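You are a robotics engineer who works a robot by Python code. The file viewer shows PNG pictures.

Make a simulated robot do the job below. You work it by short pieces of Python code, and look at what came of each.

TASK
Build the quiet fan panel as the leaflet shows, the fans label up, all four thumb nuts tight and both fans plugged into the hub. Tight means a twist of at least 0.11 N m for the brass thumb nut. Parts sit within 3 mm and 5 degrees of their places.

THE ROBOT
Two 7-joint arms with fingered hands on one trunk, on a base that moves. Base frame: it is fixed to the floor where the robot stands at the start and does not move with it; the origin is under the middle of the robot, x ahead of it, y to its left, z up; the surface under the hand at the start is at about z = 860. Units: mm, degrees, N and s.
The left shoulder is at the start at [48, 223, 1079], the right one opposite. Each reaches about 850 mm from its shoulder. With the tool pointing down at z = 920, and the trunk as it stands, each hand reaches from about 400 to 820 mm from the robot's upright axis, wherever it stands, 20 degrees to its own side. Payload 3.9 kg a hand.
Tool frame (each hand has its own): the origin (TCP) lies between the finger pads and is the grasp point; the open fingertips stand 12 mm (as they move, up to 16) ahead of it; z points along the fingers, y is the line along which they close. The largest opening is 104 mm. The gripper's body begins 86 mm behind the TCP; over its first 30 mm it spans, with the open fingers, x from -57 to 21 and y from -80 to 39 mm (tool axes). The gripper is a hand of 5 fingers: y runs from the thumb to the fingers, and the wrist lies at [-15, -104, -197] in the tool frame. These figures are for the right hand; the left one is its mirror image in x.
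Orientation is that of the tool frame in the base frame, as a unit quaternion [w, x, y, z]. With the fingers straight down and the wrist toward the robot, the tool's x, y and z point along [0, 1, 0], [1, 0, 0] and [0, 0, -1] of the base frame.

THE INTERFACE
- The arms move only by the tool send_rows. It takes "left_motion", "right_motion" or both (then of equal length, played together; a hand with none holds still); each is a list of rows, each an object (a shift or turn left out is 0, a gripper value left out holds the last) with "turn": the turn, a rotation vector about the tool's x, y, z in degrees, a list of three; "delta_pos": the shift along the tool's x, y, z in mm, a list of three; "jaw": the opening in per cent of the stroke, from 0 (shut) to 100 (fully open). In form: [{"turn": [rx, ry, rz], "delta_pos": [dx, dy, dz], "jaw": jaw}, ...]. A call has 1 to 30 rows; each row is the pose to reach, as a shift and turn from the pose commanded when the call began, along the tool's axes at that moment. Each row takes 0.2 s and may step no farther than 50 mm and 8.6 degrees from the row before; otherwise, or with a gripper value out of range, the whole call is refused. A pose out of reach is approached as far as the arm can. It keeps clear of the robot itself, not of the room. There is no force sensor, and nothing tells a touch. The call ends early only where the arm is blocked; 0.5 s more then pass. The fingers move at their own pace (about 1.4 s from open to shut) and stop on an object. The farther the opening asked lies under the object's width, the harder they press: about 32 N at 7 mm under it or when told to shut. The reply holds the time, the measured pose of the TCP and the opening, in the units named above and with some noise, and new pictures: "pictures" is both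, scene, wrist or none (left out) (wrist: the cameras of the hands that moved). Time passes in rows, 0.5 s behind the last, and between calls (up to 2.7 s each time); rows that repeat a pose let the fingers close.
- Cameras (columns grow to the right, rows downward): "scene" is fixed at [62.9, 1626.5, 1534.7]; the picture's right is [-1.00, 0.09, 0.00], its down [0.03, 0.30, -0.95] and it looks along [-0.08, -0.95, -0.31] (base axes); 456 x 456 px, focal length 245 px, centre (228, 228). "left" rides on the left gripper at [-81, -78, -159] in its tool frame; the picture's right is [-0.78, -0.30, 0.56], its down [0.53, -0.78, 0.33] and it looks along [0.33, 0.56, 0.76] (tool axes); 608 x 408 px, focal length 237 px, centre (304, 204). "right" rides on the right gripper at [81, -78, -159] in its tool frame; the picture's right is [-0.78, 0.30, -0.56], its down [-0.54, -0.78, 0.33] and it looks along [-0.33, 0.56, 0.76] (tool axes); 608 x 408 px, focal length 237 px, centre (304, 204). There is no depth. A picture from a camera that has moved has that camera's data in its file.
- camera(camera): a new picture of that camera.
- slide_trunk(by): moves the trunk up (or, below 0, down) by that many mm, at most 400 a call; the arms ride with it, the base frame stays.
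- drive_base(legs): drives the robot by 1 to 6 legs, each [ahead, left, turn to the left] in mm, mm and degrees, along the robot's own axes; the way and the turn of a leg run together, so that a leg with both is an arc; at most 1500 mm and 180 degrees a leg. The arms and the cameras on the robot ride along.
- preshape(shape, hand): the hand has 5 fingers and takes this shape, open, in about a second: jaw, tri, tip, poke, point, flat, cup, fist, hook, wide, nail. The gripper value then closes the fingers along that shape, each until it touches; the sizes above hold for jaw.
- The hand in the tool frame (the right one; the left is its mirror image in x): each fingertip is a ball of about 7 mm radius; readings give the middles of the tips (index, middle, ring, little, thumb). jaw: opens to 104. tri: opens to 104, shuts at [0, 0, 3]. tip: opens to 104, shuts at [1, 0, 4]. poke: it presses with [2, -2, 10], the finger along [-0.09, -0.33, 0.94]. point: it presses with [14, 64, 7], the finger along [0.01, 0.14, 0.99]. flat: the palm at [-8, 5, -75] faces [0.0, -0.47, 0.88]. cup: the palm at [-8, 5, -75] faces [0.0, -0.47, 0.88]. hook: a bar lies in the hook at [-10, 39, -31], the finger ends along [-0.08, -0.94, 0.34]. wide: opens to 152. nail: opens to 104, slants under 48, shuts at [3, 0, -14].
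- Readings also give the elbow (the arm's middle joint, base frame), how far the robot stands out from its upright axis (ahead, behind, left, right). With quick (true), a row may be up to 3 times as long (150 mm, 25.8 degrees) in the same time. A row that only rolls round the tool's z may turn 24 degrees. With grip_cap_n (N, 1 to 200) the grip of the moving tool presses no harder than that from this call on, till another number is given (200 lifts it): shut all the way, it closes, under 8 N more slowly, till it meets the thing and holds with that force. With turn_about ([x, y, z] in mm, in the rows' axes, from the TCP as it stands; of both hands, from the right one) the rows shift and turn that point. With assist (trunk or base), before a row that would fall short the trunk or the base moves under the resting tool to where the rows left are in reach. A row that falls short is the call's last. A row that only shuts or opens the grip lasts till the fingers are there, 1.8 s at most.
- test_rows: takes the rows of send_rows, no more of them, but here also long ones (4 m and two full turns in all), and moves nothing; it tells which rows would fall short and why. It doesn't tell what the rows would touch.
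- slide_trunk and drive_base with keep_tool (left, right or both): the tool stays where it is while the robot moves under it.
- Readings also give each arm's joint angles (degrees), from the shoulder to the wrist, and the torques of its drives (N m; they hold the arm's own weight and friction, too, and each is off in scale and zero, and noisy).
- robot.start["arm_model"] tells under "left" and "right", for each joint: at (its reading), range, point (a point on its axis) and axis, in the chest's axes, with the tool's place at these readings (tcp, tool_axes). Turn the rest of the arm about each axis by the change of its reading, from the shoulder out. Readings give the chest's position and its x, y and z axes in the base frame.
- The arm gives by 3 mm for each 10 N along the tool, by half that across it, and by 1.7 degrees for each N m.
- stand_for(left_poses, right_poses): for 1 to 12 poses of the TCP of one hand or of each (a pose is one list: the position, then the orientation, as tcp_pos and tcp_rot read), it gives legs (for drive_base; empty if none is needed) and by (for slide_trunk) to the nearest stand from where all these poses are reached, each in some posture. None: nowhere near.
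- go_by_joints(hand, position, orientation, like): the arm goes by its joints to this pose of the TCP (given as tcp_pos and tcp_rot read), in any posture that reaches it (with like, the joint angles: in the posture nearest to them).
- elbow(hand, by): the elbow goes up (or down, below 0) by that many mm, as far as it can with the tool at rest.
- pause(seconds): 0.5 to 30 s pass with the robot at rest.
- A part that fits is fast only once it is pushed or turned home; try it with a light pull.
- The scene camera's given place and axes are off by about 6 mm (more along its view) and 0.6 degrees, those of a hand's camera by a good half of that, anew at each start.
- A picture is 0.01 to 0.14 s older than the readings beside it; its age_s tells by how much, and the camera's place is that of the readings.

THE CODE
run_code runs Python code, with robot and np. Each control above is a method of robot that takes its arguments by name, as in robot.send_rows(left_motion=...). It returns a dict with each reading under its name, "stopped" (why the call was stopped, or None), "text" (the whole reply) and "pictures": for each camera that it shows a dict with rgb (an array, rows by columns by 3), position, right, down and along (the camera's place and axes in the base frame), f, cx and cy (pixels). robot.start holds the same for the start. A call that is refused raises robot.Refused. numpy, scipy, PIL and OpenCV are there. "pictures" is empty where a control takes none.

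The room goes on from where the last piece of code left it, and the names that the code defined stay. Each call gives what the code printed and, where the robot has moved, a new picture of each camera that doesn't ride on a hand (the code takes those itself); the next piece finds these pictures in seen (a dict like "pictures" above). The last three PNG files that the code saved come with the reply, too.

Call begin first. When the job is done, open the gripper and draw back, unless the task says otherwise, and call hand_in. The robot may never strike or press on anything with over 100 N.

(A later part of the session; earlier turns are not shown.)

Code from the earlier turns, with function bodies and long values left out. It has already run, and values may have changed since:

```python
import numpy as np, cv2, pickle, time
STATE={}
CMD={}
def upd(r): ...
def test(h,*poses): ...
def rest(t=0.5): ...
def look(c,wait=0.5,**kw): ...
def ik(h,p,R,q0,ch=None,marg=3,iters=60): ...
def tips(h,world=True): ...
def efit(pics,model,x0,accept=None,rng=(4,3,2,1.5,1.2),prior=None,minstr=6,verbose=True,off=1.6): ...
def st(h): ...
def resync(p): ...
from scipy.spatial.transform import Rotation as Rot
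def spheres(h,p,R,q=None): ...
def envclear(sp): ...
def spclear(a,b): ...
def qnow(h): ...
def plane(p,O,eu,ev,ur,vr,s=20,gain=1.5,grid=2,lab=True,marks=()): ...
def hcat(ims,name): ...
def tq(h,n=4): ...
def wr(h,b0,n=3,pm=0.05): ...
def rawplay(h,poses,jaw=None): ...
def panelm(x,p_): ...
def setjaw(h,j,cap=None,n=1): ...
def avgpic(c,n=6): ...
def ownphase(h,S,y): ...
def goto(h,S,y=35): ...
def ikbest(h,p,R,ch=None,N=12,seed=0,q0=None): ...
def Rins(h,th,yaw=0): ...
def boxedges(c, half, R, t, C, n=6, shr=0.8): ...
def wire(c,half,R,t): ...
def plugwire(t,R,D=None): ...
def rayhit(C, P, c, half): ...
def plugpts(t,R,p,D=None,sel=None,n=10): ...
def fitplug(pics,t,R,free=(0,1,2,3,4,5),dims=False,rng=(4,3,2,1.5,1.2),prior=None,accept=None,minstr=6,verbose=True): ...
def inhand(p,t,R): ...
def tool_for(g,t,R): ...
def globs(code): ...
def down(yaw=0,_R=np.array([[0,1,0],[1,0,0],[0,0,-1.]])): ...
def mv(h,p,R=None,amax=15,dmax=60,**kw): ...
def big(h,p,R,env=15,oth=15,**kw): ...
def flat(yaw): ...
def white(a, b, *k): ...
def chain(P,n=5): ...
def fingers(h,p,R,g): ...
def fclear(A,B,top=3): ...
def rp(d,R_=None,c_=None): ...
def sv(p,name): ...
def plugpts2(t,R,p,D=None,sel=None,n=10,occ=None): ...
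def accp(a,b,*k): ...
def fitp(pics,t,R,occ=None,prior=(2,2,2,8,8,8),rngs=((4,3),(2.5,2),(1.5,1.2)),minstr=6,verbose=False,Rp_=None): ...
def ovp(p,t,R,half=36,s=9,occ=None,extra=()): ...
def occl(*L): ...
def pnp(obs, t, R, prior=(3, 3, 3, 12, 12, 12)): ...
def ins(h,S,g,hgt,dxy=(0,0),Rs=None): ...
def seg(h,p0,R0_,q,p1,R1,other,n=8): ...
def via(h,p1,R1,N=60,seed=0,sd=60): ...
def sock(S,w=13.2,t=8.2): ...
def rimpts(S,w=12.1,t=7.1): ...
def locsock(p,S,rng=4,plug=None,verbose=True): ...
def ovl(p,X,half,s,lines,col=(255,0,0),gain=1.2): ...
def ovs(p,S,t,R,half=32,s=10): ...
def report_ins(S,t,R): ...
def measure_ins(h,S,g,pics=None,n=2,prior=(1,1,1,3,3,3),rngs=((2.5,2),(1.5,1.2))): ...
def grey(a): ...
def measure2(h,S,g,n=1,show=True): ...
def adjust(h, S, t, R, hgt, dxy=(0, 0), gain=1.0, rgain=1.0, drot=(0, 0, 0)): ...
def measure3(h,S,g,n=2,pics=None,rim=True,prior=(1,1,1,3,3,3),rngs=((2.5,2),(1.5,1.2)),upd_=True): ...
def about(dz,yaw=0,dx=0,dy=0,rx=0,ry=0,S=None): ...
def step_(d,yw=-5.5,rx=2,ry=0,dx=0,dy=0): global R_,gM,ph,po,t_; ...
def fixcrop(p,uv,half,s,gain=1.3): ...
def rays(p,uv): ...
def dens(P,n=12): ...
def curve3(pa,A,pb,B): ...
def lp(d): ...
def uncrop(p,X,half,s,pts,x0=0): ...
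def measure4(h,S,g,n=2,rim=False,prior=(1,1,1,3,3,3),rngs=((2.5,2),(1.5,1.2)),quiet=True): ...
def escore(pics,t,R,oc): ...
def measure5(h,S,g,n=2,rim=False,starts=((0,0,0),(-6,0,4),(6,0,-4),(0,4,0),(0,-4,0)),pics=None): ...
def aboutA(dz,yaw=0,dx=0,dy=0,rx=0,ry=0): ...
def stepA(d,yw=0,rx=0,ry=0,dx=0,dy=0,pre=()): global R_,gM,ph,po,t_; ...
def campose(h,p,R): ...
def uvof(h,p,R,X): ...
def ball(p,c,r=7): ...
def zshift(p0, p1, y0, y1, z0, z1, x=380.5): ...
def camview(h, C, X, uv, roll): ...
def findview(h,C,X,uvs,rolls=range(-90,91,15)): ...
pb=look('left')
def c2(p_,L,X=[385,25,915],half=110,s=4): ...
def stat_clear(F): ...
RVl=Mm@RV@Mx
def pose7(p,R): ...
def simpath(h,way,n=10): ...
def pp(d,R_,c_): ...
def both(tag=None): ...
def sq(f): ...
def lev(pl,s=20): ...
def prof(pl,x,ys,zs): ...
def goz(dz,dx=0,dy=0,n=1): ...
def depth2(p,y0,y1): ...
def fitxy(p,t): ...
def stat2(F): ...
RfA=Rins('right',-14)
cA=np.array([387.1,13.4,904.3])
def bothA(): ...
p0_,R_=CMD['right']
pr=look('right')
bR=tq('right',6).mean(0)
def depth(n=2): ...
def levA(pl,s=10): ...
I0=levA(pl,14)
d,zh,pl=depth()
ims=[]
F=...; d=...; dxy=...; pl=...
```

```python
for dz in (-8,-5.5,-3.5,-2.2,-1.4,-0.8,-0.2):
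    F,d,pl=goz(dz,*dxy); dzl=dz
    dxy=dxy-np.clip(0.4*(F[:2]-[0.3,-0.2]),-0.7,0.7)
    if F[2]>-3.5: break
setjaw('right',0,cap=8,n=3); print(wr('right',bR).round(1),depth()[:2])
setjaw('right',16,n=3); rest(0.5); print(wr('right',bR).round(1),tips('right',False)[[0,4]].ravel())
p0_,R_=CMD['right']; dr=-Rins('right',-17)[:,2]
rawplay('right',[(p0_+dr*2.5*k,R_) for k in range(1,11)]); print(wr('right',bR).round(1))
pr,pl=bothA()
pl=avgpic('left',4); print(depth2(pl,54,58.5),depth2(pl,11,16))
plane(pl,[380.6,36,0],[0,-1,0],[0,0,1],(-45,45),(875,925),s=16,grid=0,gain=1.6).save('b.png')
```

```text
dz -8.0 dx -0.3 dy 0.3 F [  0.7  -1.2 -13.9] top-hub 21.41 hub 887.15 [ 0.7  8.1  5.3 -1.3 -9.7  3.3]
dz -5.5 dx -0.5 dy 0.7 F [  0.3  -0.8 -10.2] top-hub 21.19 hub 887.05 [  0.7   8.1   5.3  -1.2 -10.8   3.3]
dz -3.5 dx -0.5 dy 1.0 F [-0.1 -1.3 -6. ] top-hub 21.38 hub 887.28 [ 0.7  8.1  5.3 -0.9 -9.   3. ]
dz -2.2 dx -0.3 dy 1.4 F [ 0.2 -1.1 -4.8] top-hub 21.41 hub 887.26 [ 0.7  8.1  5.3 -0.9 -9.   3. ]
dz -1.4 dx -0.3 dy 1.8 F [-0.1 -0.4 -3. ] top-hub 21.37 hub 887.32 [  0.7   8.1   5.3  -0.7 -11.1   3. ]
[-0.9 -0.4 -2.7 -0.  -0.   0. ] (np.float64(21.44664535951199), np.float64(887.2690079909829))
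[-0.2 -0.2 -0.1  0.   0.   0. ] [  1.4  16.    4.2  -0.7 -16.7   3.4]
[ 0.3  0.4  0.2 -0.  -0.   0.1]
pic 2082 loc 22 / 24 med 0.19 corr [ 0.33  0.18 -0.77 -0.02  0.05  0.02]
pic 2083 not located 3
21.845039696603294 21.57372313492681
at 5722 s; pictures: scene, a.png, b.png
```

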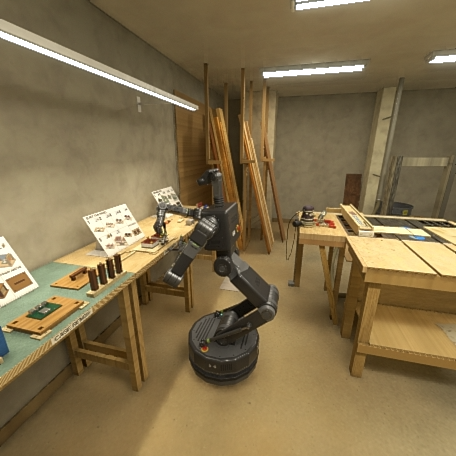

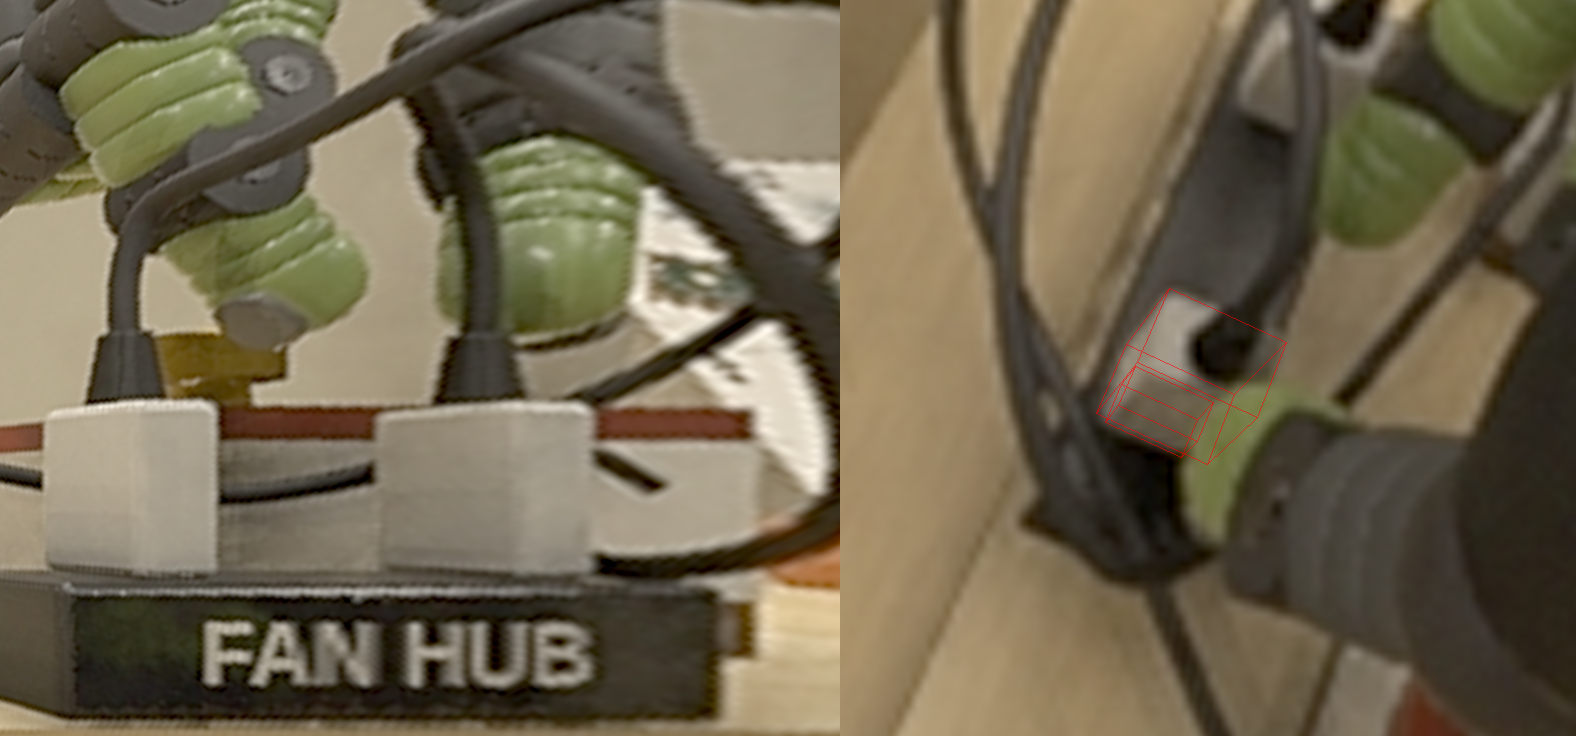

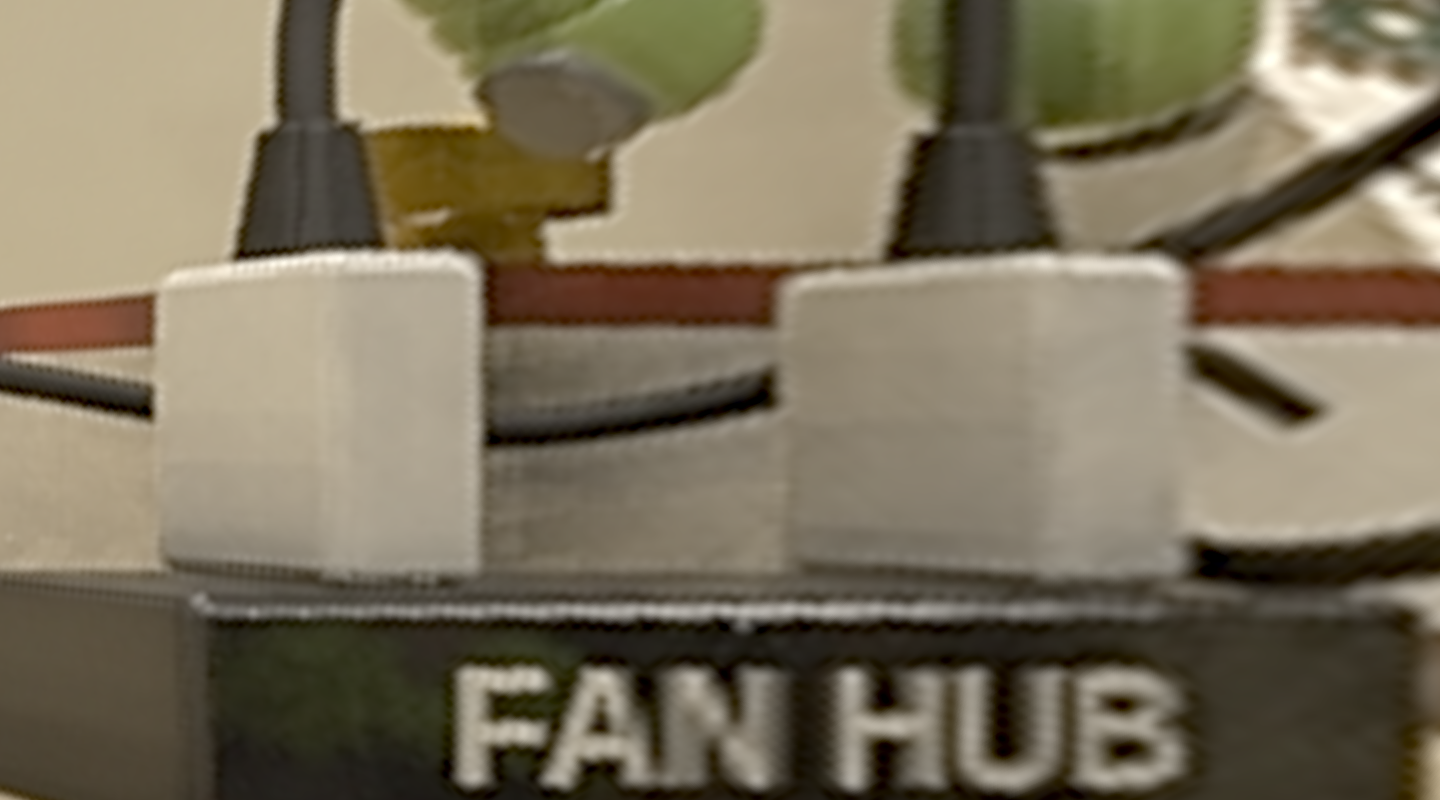

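```python
p0_,R_=CMD['right']
rawplay('right',[(p0_+dr*6*k,R_) for k in range(1,12)])
for k in range(5):
    pl=avgpic('left',4); print(STATE['time_s'],round(depth2(pl,54,58.5),2),round(depth2(pl,11,16),2))
    if k<4: rest(30)
plane(pl,[380.6,36,0],[0,-1,0],[0,0,1],(-45,45),(865,925),s=16,grid=0,gain=1.6).save('b.png')
sv(pl,'c.png')
```

```text
5726.4 21.84 21.58
5758.5 21.85 21.57
5790.5 21.85 21.57
5822.6 21.85 21.59
5854.6 21.85 21.57
at 5855 s; pictures: scene, b.png, c.png
```

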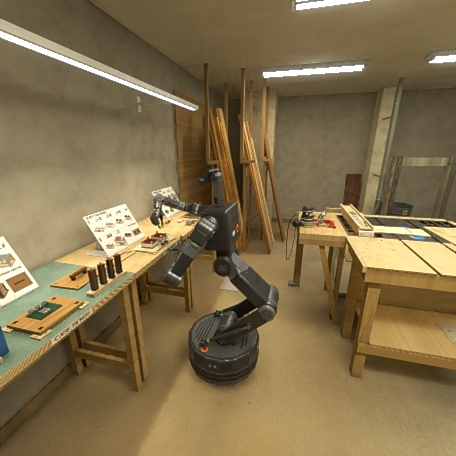

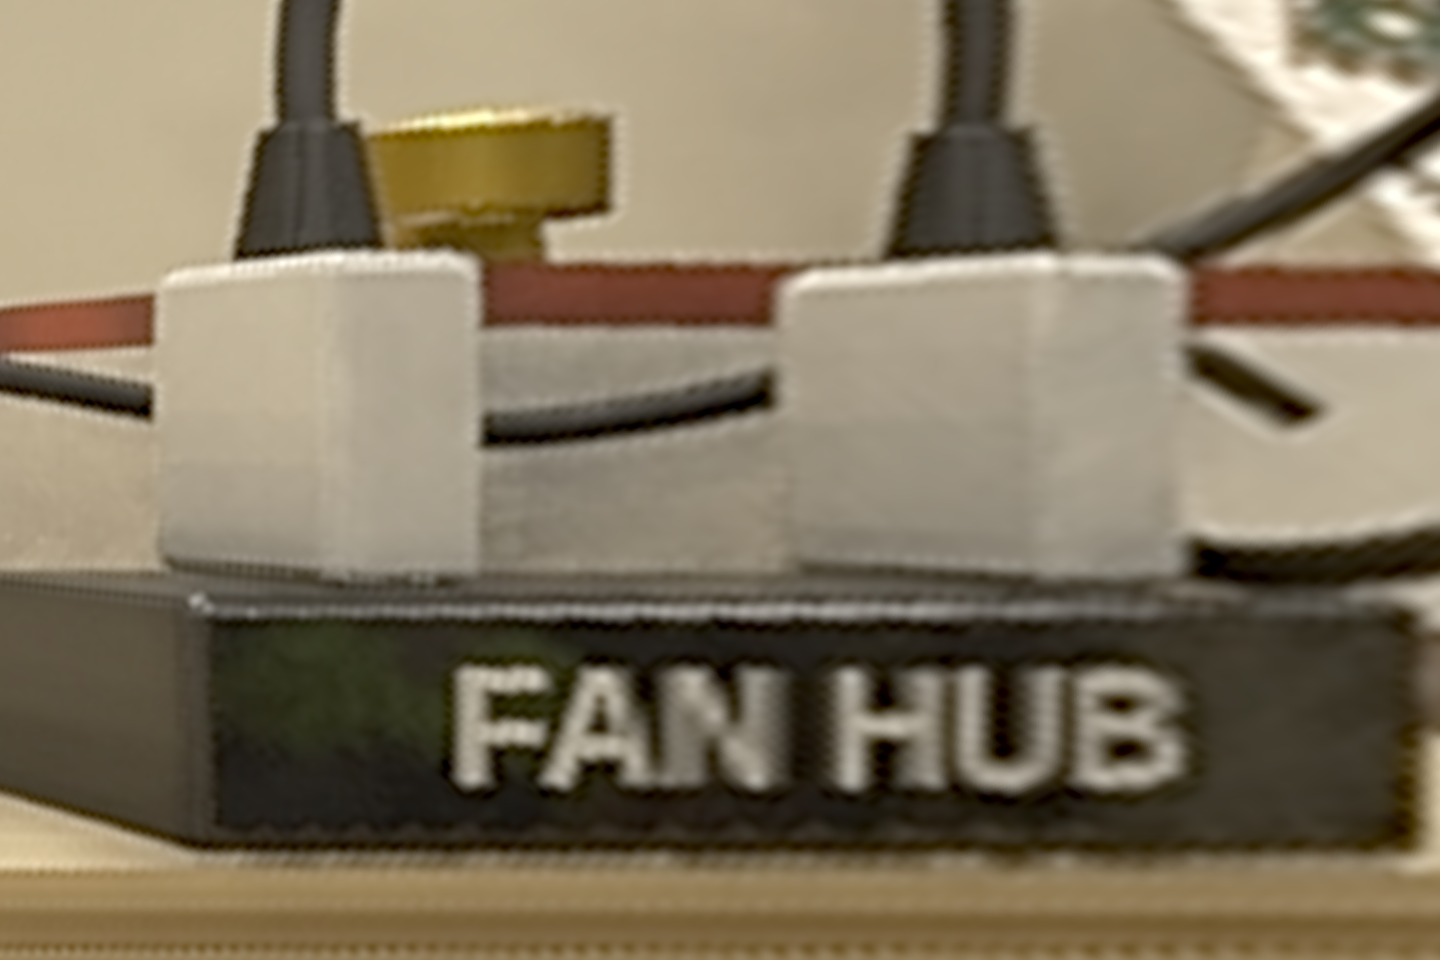

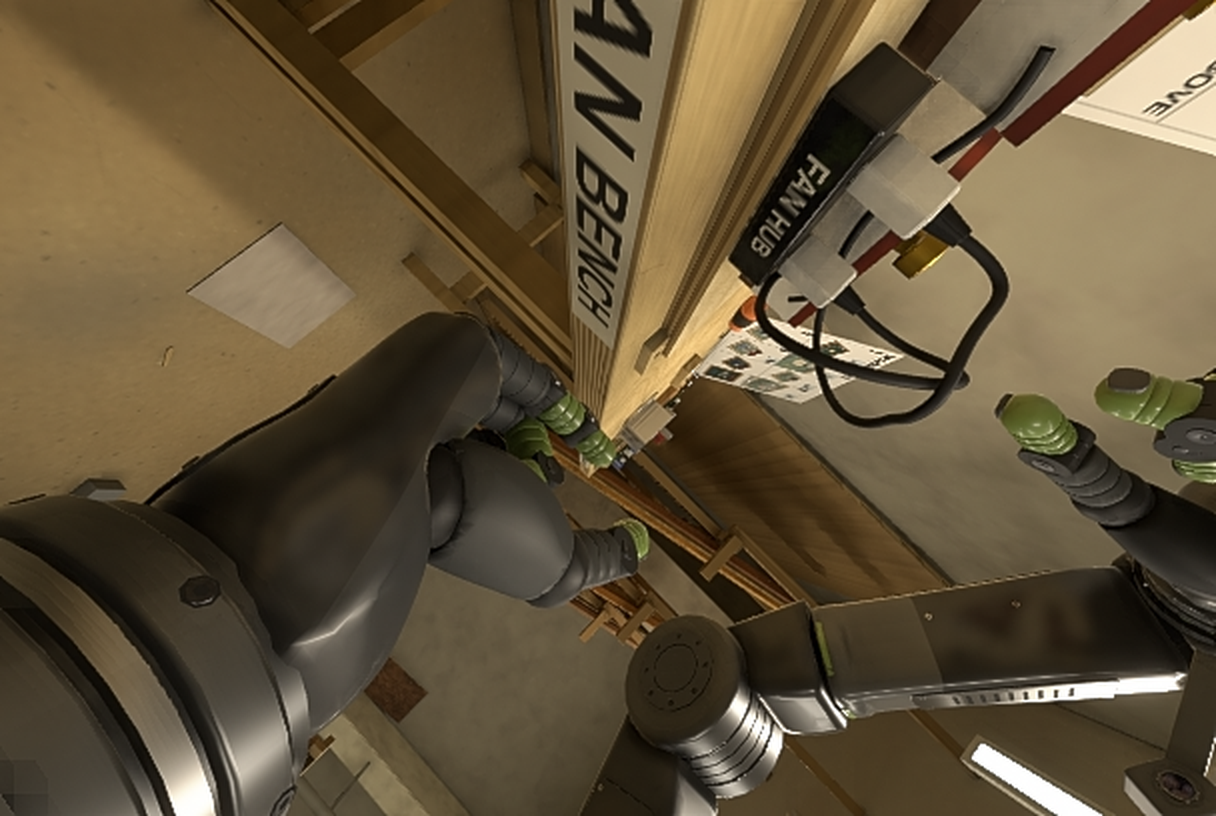

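```python
big('right',np.array([430,20,1080.]),Rins('right',-5))
Vr=findview('right',[430,10,1200],[464,36,890],[(150,200),(190,110),(170,150),(200,300),(304,90)],rolls=range(-60,61,15))
_,e_,oc_,cab_,uv_,ro_,pW3,RW3=Vr[0]
simpath('right',[(pW3,RW3)]); print(test('right',(pW3,RW3)))
```

```text
path env 46 other 124 ok True
right t 5855.8 pos [ 431.43   19.85 1081.  ] err [ 1.43 -0.15  1.  ] [0.13 0.26 0.16] gap 18.3 q [94, 26, -55, 69, 107, -98, -39] elb [244, -231, 1124]
[ 40.  88. 174. 100.] ((200, 300), 0, array([ 499.85,   85.47, 1034.62]))
[ 38.  87. 173.  93.] ((200, 300), -15, array([ 482.33,   96.66, 1033.63]))
[ 38.  88. 179. 105.] ((200, 300), 15, array([ 513.92,   70.15, 1034.88]))
env 88 oth 175 ok True marg 17 [ 96.  10. -60.  44. 100. -93. -52.]
every row is in reach
right fingertips at the last pose, as now bent (base frame): [[503.0, -75.0, 1030.0], [509.0, -98.0, 1081.0], [524.0, -107.0, 1087.0], [534.0, -112.0, 1094.0], [493.0, -106.0, 1032.0]]
at 5856 s; pictures: scene
```

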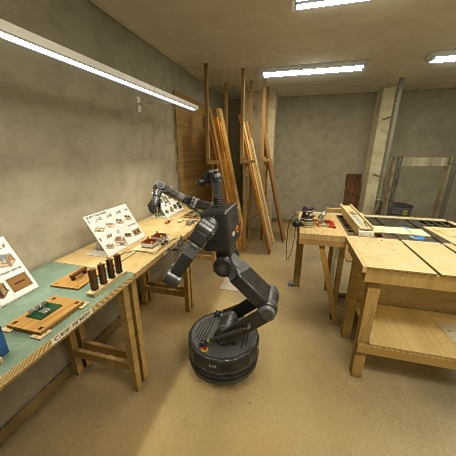

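```python
big('right',np.array([430,-110,1120.]),Rins('right',10))
big('left',np.array([275,-30,960.]),RVl)
big('left',np.array([350,100,1180.]),RVl)
way=[(np.array([435,400,1140.]),Rins('left',20))]
simpath('left',way); print(test('left',*way))
```

```text
path env 133 other 195 ok True
right t 5857.8 pos [ 429.32 -110.32 1120.7 ] err [-0.68 -0.32  0.7 ] [-0.02  0.32 -0.23] gap 18.3 q [95, 42, -49, 77, 106, -101, -51] elb [194, -313, 1132]
path env 25 other 197 ok True
left t 5858.6 pos [274.18 -31.42 960.9 ] err [-0.82 -1.42  0.9 ] [0.43 0.17 0.36] gap 23.9 q [44, 24, -80, 124, -20, -34, -131] elb [143, 457, 879]
path env 47 other 129 ok True
left t 5861.3 pos [ 350.85   98.86 1177.2 ] err [ 0.85 -1.14 -2.8 ] [ 0.12 -0.03  0.43] gap 23.9 q [91, 50, -77, 132, 31, -25, -129] elb [174, 582, 1104]
env 160 oth 141 ok True marg 6 [103.  54. -61.  81. 113. -91. -61.]
every row is in reach
left fingertips at the last pose, as now bent (base frame): [[539.0, 209.0, 1135.0], [539.0, 233.0, 1187.0], [551.0, 233.0, 1200.0], [560.0, 231.0, 1211.0], [553.0, 248.0, 1137.0]]
at 5861 s; pictures: scene
```

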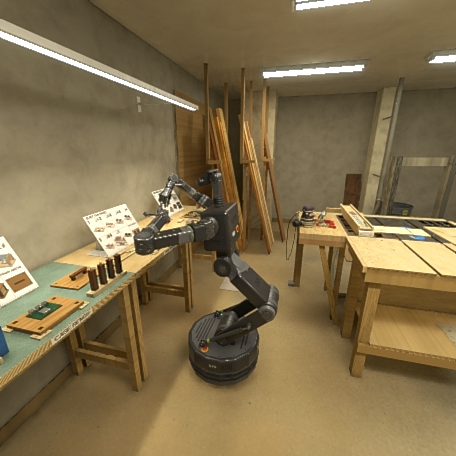

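```python
big('left',*way[0])
corners=np.array([[375,-123,872],[375,195,872],[554,-123,872],[554,195,872],[464,36,900]],float)
def hidden(h,p_,R_,X):
    C,M=campose(h,p_,R_); F=np.concatenate([v for k,v in fingers(h,p_,R_,20).items() if k!='cam']); out=[]
    for x in X:
        d=x-C; L=np.linalg.norm(d); d/=L; w=F[:,:3]-C; s=np.clip(w@d,0,L); out.append((np.linalg.norm(w-s[:,None]*d,axis=1)-F[:,3]).min())
    return min(out)
G=np.array([[x,y,890] for x in (375,460,554) for y in (-123,-40,36,110,195)],float)
def overview(h,N=1500,seed=1):
    g=np.random.default_rng(seed); best=[]; o='left' if h=='right' else 'right'; oth=spheres(o,*CMD[o],qnow(o)); p0,Ra=CMD[h]
    for k in range(N):
        p_=np.array([g.uniform(380,600),g.uniform(-150,300),g.uniform(1020,1180)]); R_=Rot.from_rotvec(g.normal(0,0.45,3)).as_matrix()@Ra
        C,M=campose(h,p_,R_)
        if ((G-C)@M[2]).min()<30: continue
        uv=uvof(h,p_,R_,G)
        if uv[:,0].min()<8 or uv[:,0].max()>600 or uv[:,1].min()<8 or uv[:,1].max()>400: continue
        if hidden(h,p_,R_,G)<3: continue
        q,ok=ik(h,p_,R_,qnow(h),marg=10)
        if not ok: continue
        sp=spheres(h,p_,R_,q)
        if envclear(sp)<50 or spclear(sp,oth)<70: continue
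        best.append((np.linalg.norm(C-[464,36,890])+1.5*np.linalg.norm(C[:2]-[450,36]),p_,R_,C))
    best.sort(key=lambda a:a[0]); print(h,len(best),[(round(b[0]),b[1].round(0),b[3].round(0)) for b in best[:2]]); return best
OR_=overview('right',4000)
print(test('right',(OR_[0][1],OR_[0][2])))
```

```text
path env 160 other 141 ok True
left t 5867.0 pos [ 435.28  399.89 1139.8 ] err [ 0.28 -0.11 -0.2 ] [-0.18  0.11  0.34] gap 23.9 q [100, 54, -58, 81, 111, -92, -61] elb [154, 598, 1153]
right 263 [(389, array([ 523.,   28., 1088.]), array([ 446.,   44., 1266.])), (400, array([ 517.,    9., 1040.]), array([ 442.,   -9., 1218.]))]
every row is in reach
right fingertips at the last pose, as now bent (base frame): [[513.0, -145.0, 1080.0], [514.0, -160.0, 1133.0], [521.0, -175.0, 1141.0], [528.0, -185.0, 1147.0], [487.0, -161.0, 1089.0]]
at 5867 s; pictures: scene
```

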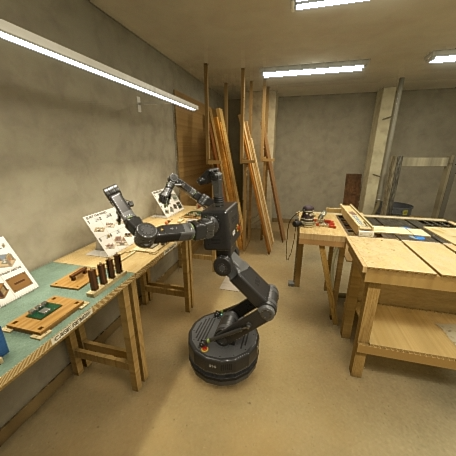

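```python
_,p_,R_,C_=OR_[1]
print(test('right',(p_,R_)))
big('right',p_,R_)
pr=avgpic('right',3); sv(pr,'c.png')
plane(pr,[464,36,912.7],[0,-1,0],[1,0,0],(-200,200),(340-464,600-464),s=3.6,grid=0,gain=1.3).save('a.png')
pl=avgpic('left',3); sv(pl,'b.png')
x=efit([pl,pr],panelm,[464.5,36,872.4,0,0,-0.3,318,178],prior=[2,2,1,1,1,1,.1,.1]); print(np.round(x,2))
```

```text
every row is in reach
right fingertips at the last pose, as now bent (base frame): [[494.0, -155.0, 1031.0], [504.0, -165.0, 1085.0], [518.0, -173.0, 1092.0], [528.0, -178.0, 1099.0], [481.0, -183.0, 1041.0]]
path env 93 other 275 ok True
right t 5868.5 pos [ 516.79   10.17 1040.  ] err [-0.14  0.78  0.48] [ 0.2   0.4  -0.06] gap 18.3 q [100, 9, -64, 37, 90, -101, -52] elb [267, -137, 1162]
fit [464.49  35.96 874.01  -0.78   0.1   -0.   316.96 177.07] n [193, 199] med 0.16 inl 0.84 sd [0.06 0.07 0.15 0.06 0.1  0.03 0.13 0.13]
[464.49  35.96 874.01  -0.78   0.1   -0.   316.96 177.07]
at 5872 s; pictures: scene, c.png, a.png, b.png
```

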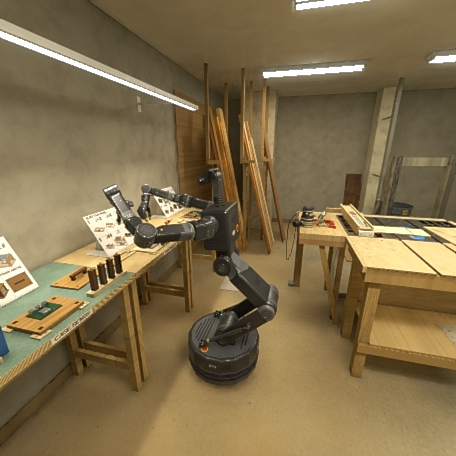

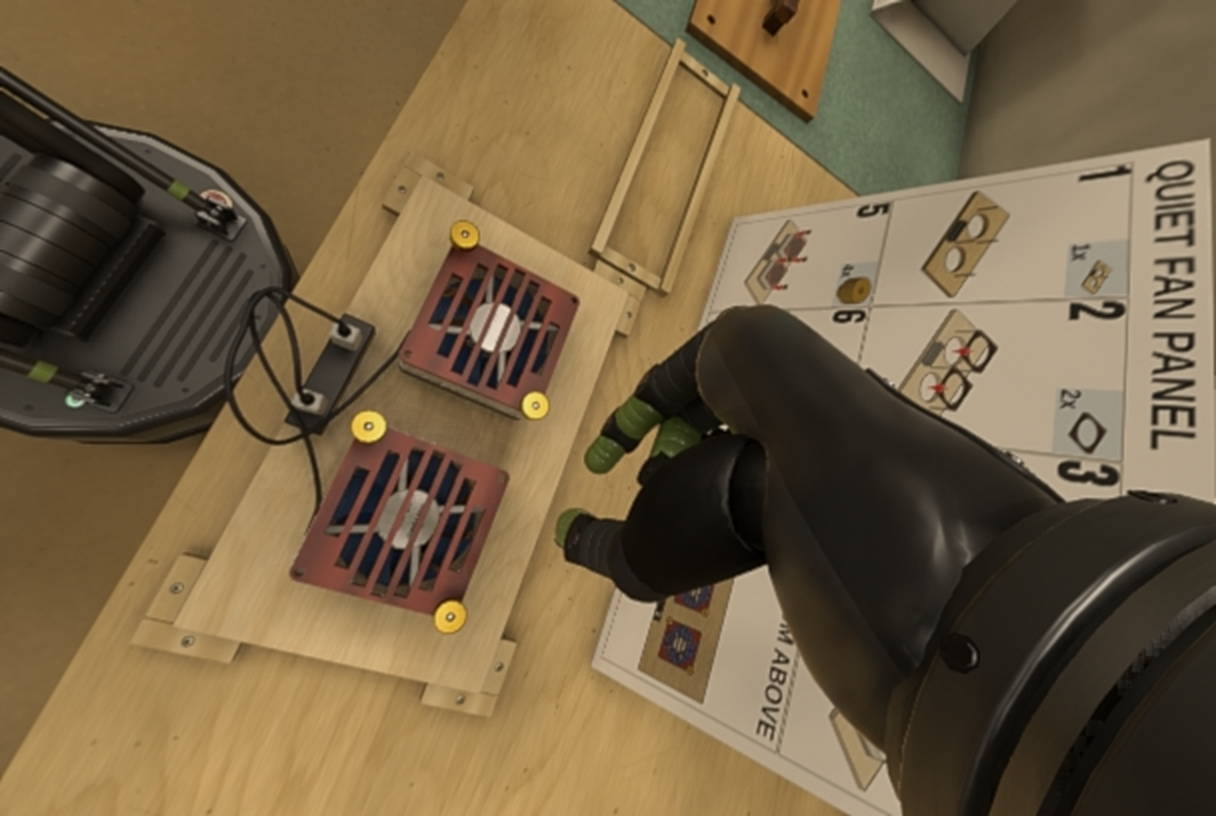

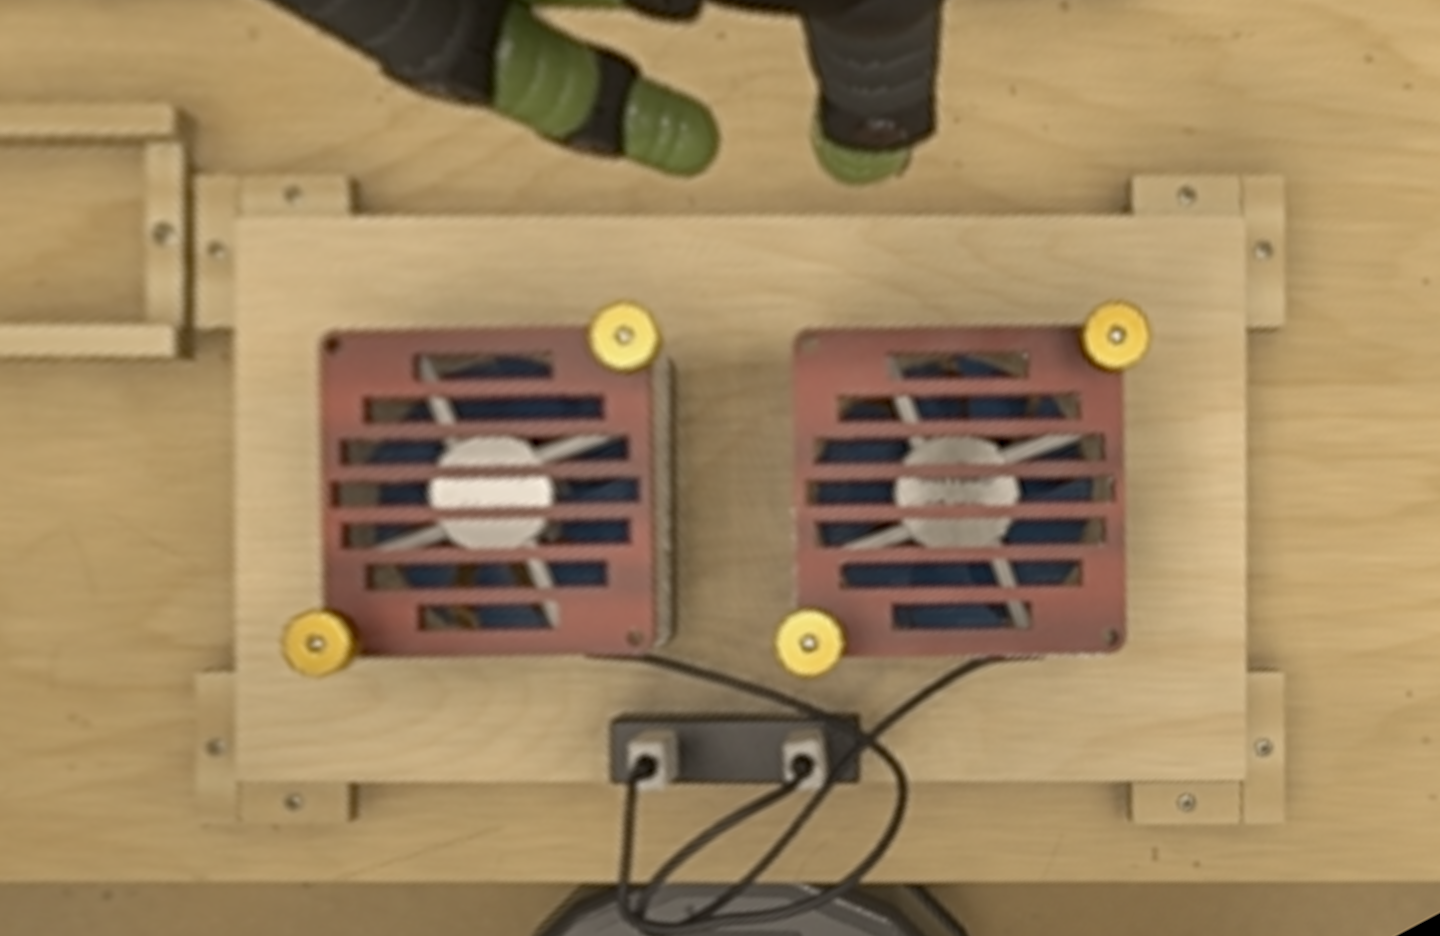

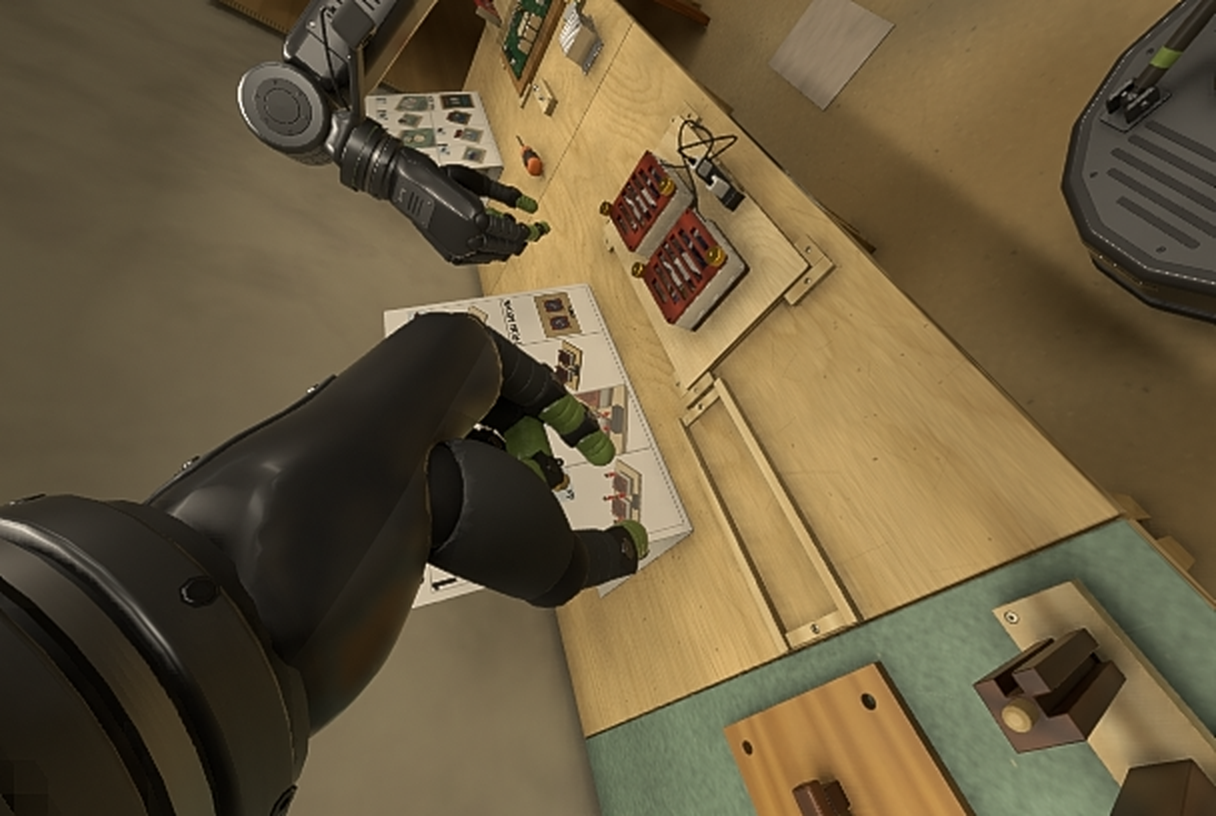

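```python
big('right',np.array([420,-130,1010.]),Rins('right',25))
big('left',np.array([420,230,1010.]),Rins('left',25))
pr2=avgpic('right',3); pl2=avgpic('left',3); sv(pr2,'a.png'); sv(pl2,'b.png')
for P_ in ([pl2,pr2],[pl2,pr2,pr]):
    x=efit(P_,panelm,[464.5,36,872.4,0,0,-0.3,318,178],prior=[2,2,1,1,1,1,.1,.1])
```

```text
path env 72 other 275 ok True
right t 5873.7 pos [ 416.56 -128.48 1010.  ] err [-3.44  1.52 -0.  ] [-0.34  0.43 -0.12] gap 18.3 q [73, 59, -46, 102, 100, -76, -60] elb [115, -377, 1064]
path env 95 other 230 ok True
left t 5876.4 pos [ 418.78  231.49 1010.5 ] err [-1.22  1.49  0.5 ] [-0.13  0.12  0.27] gap 23.9 q [88, 48, -67, 107, 92, -64, -39] elb [181, 575, 1100]
fit [464.89  35.13 872.07  -0.01   0.01   0.04 317.98 178.87] n [192, 184] med 0.13 inl 0.81 sd [0.16 0.06 0.12 0.04 0.12 0.03 0.09 0.36]
fit [464.36  35.17 872.35  -0.03  -0.13   0.03 317.97 177.95] n [192, 182, 197] med 0.1 inl 0.86 sd [0.04 0.04 0.06 0.02 0.05 0.02 0.06 0.08]
at 5879 s; pictures: scene, a.png, b.png
```

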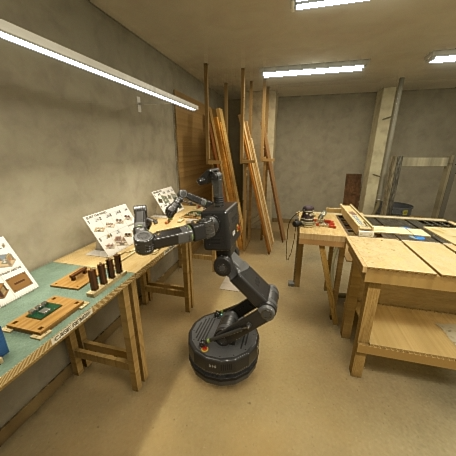

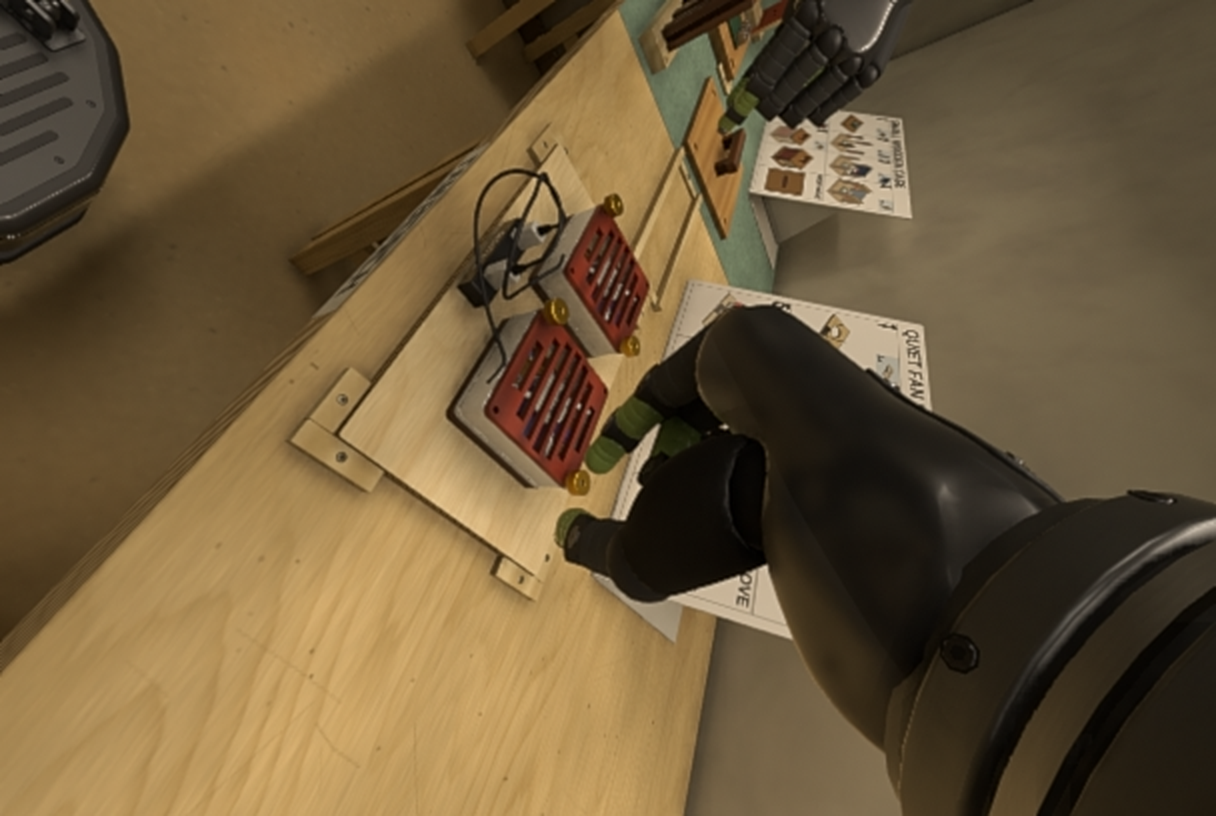

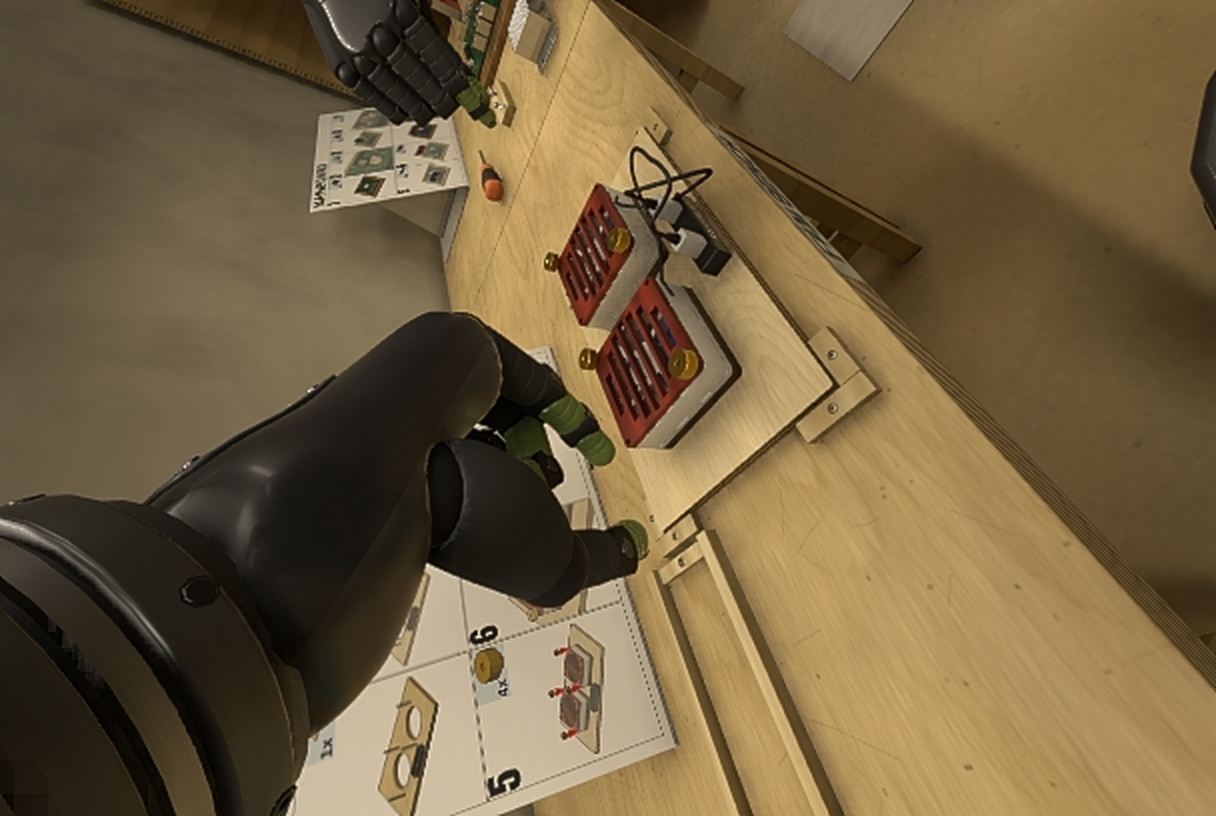

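```python
A=plane(pb,[629,0,865],[0,-1,0],[0.5,0,0.866],(-235,100),(0,135),s=4.5,grid=0,gain=1.1)
A.save('a.png')
big('right',np.array([370,-170,1120.]),Rins('right',20))
big('left',np.array([370,330,1120.]),Rins('left',20))
upd(robot.preshape(shape='jaw',hand='left')); upd(robot.preshape(shape='jaw',hand='right')); rest(2)
setjaw('left',100,cap=200,n=2); setjaw('right',100,cap=200,n=2)
st('left'); st('right')
pl=look('left'); pr=look('right'); sv(pl,'b.png'); sv(pr,'c.png')
```

```text
path env 77 other 230 ok True
right t 5881.4 pos [ 369.42 -171.17 1121.5 ] err [-0.58 -1.17  1.5 ] [-0.09  0.58  0.01] gap 18.3 q [86, 60, -41, 96, 110, -96, -55] elb [114, -379, 1109]
path env 95 other 282 ok True
left t 5883.0 pos [ 370.73  328.72 1119.7 ] err [ 0.73 -1.28 -0.3 ] [0.18 0.27 0.15] gap 23.9 q [99, 58, -59, 103, 112, -83, -45] elb [135, 610, 1144]
left t 5887.8 pos [ 369.11  329.09 1119.  ] err [-0.89 -0.91 -1.  ] [0.18 0.27 0.15] gap 98.7 q [99, 58, -59, 103, 112, -83, -44] elb [140, 611, 1143]
right t 5887.8 pos [ 369.57 -170.69 1121.5 ] err [-0.43 -0.69  1.5 ] [-0.09  0.58  0.01] gap 94.8 q [88, 61, -43, 96, 111, -95, -55] elb [115, -383, 1113]
pic 2120 loc 18 / 19 med 0.12 corr [-0.2  -0.5   0.08  0.05 -0.02 -0.03]
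pic 2121 loc 9 / 10 med 0.16 corr [-0.57  0.34 -0.02 -0.03 -0.06 -0.03]
at 5889 s; pictures: scene, a.png, b.png, c.png
```

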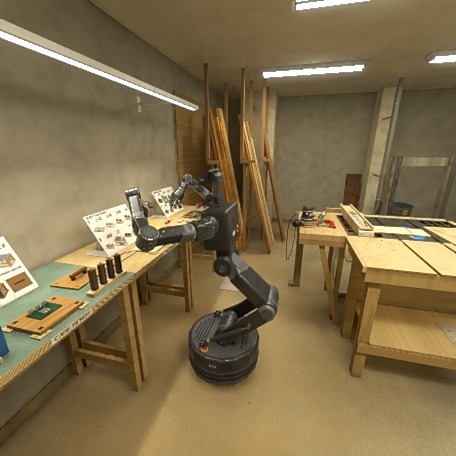

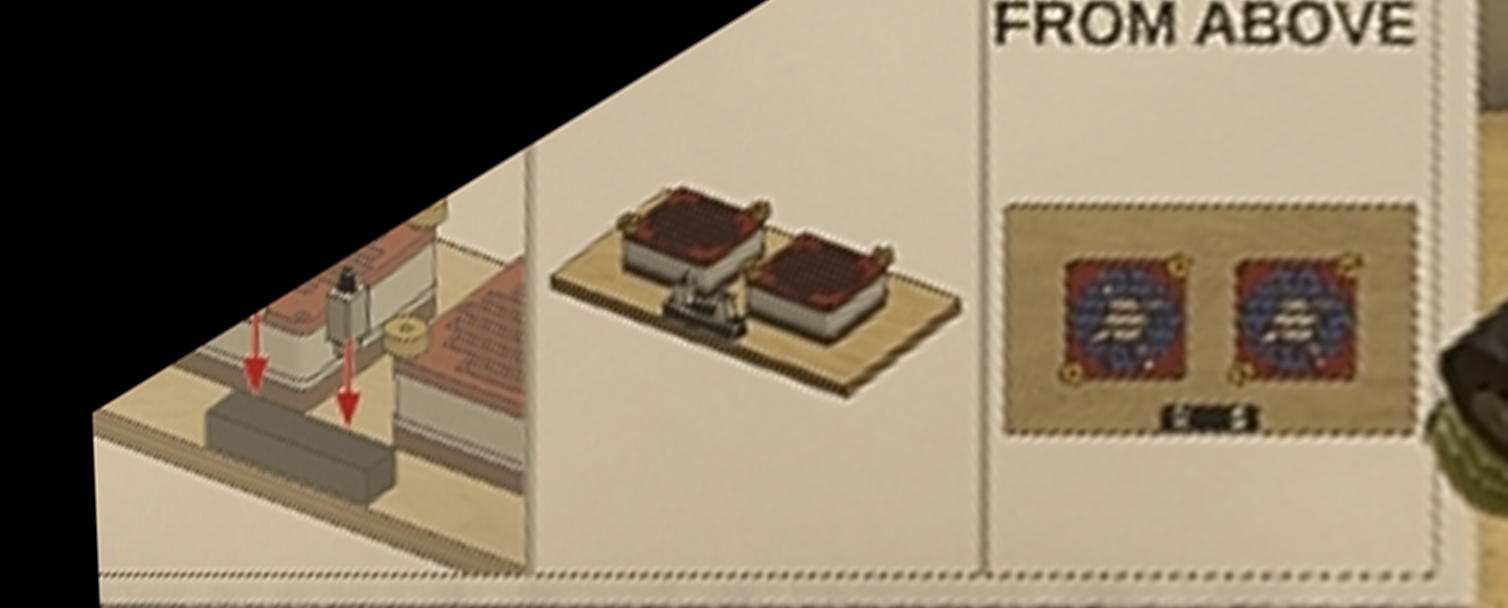

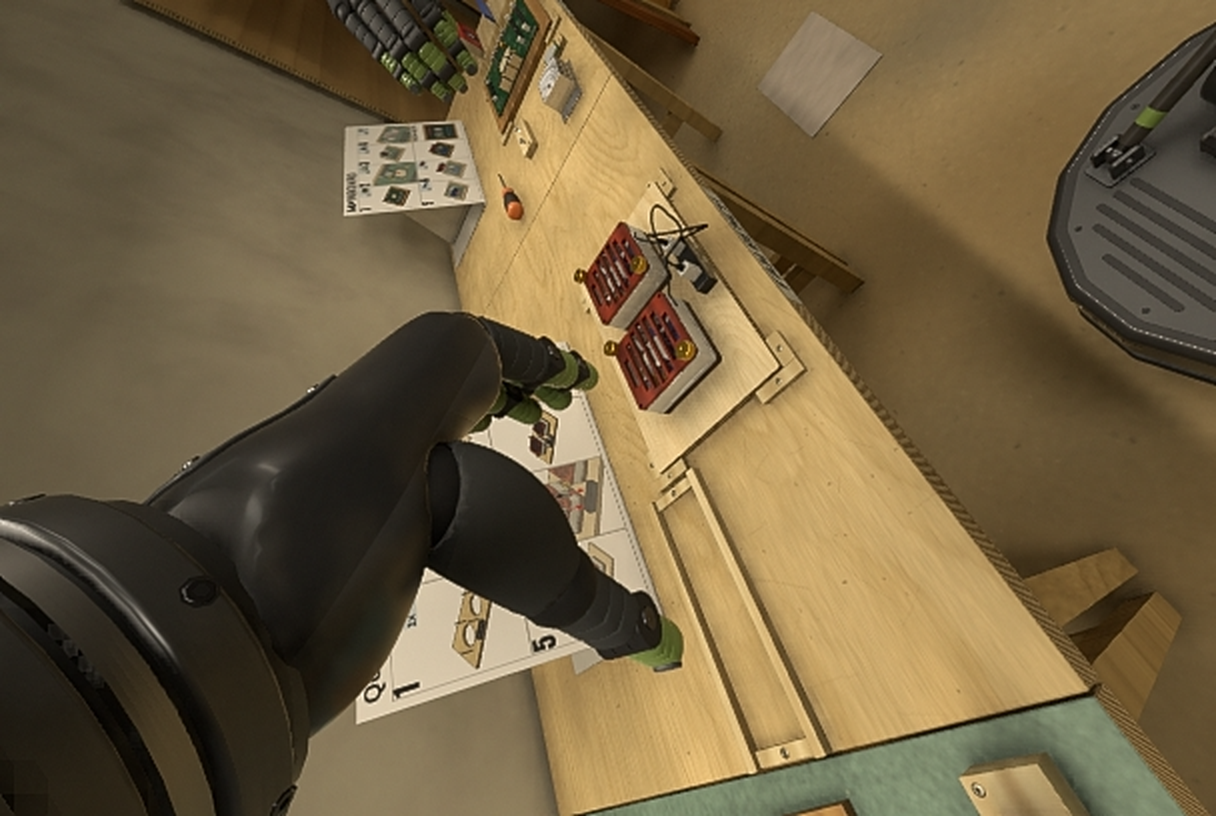

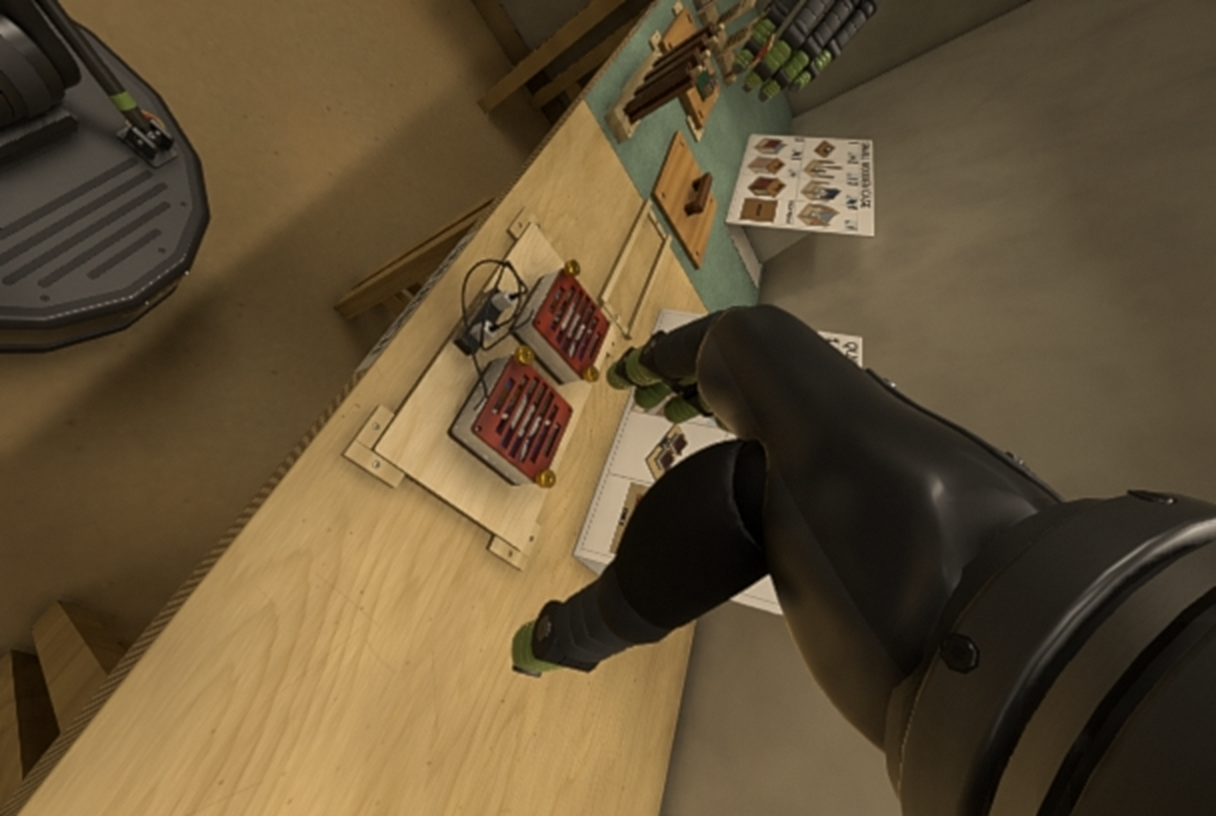

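Request:
hand_in()

```text
Handed in.
```

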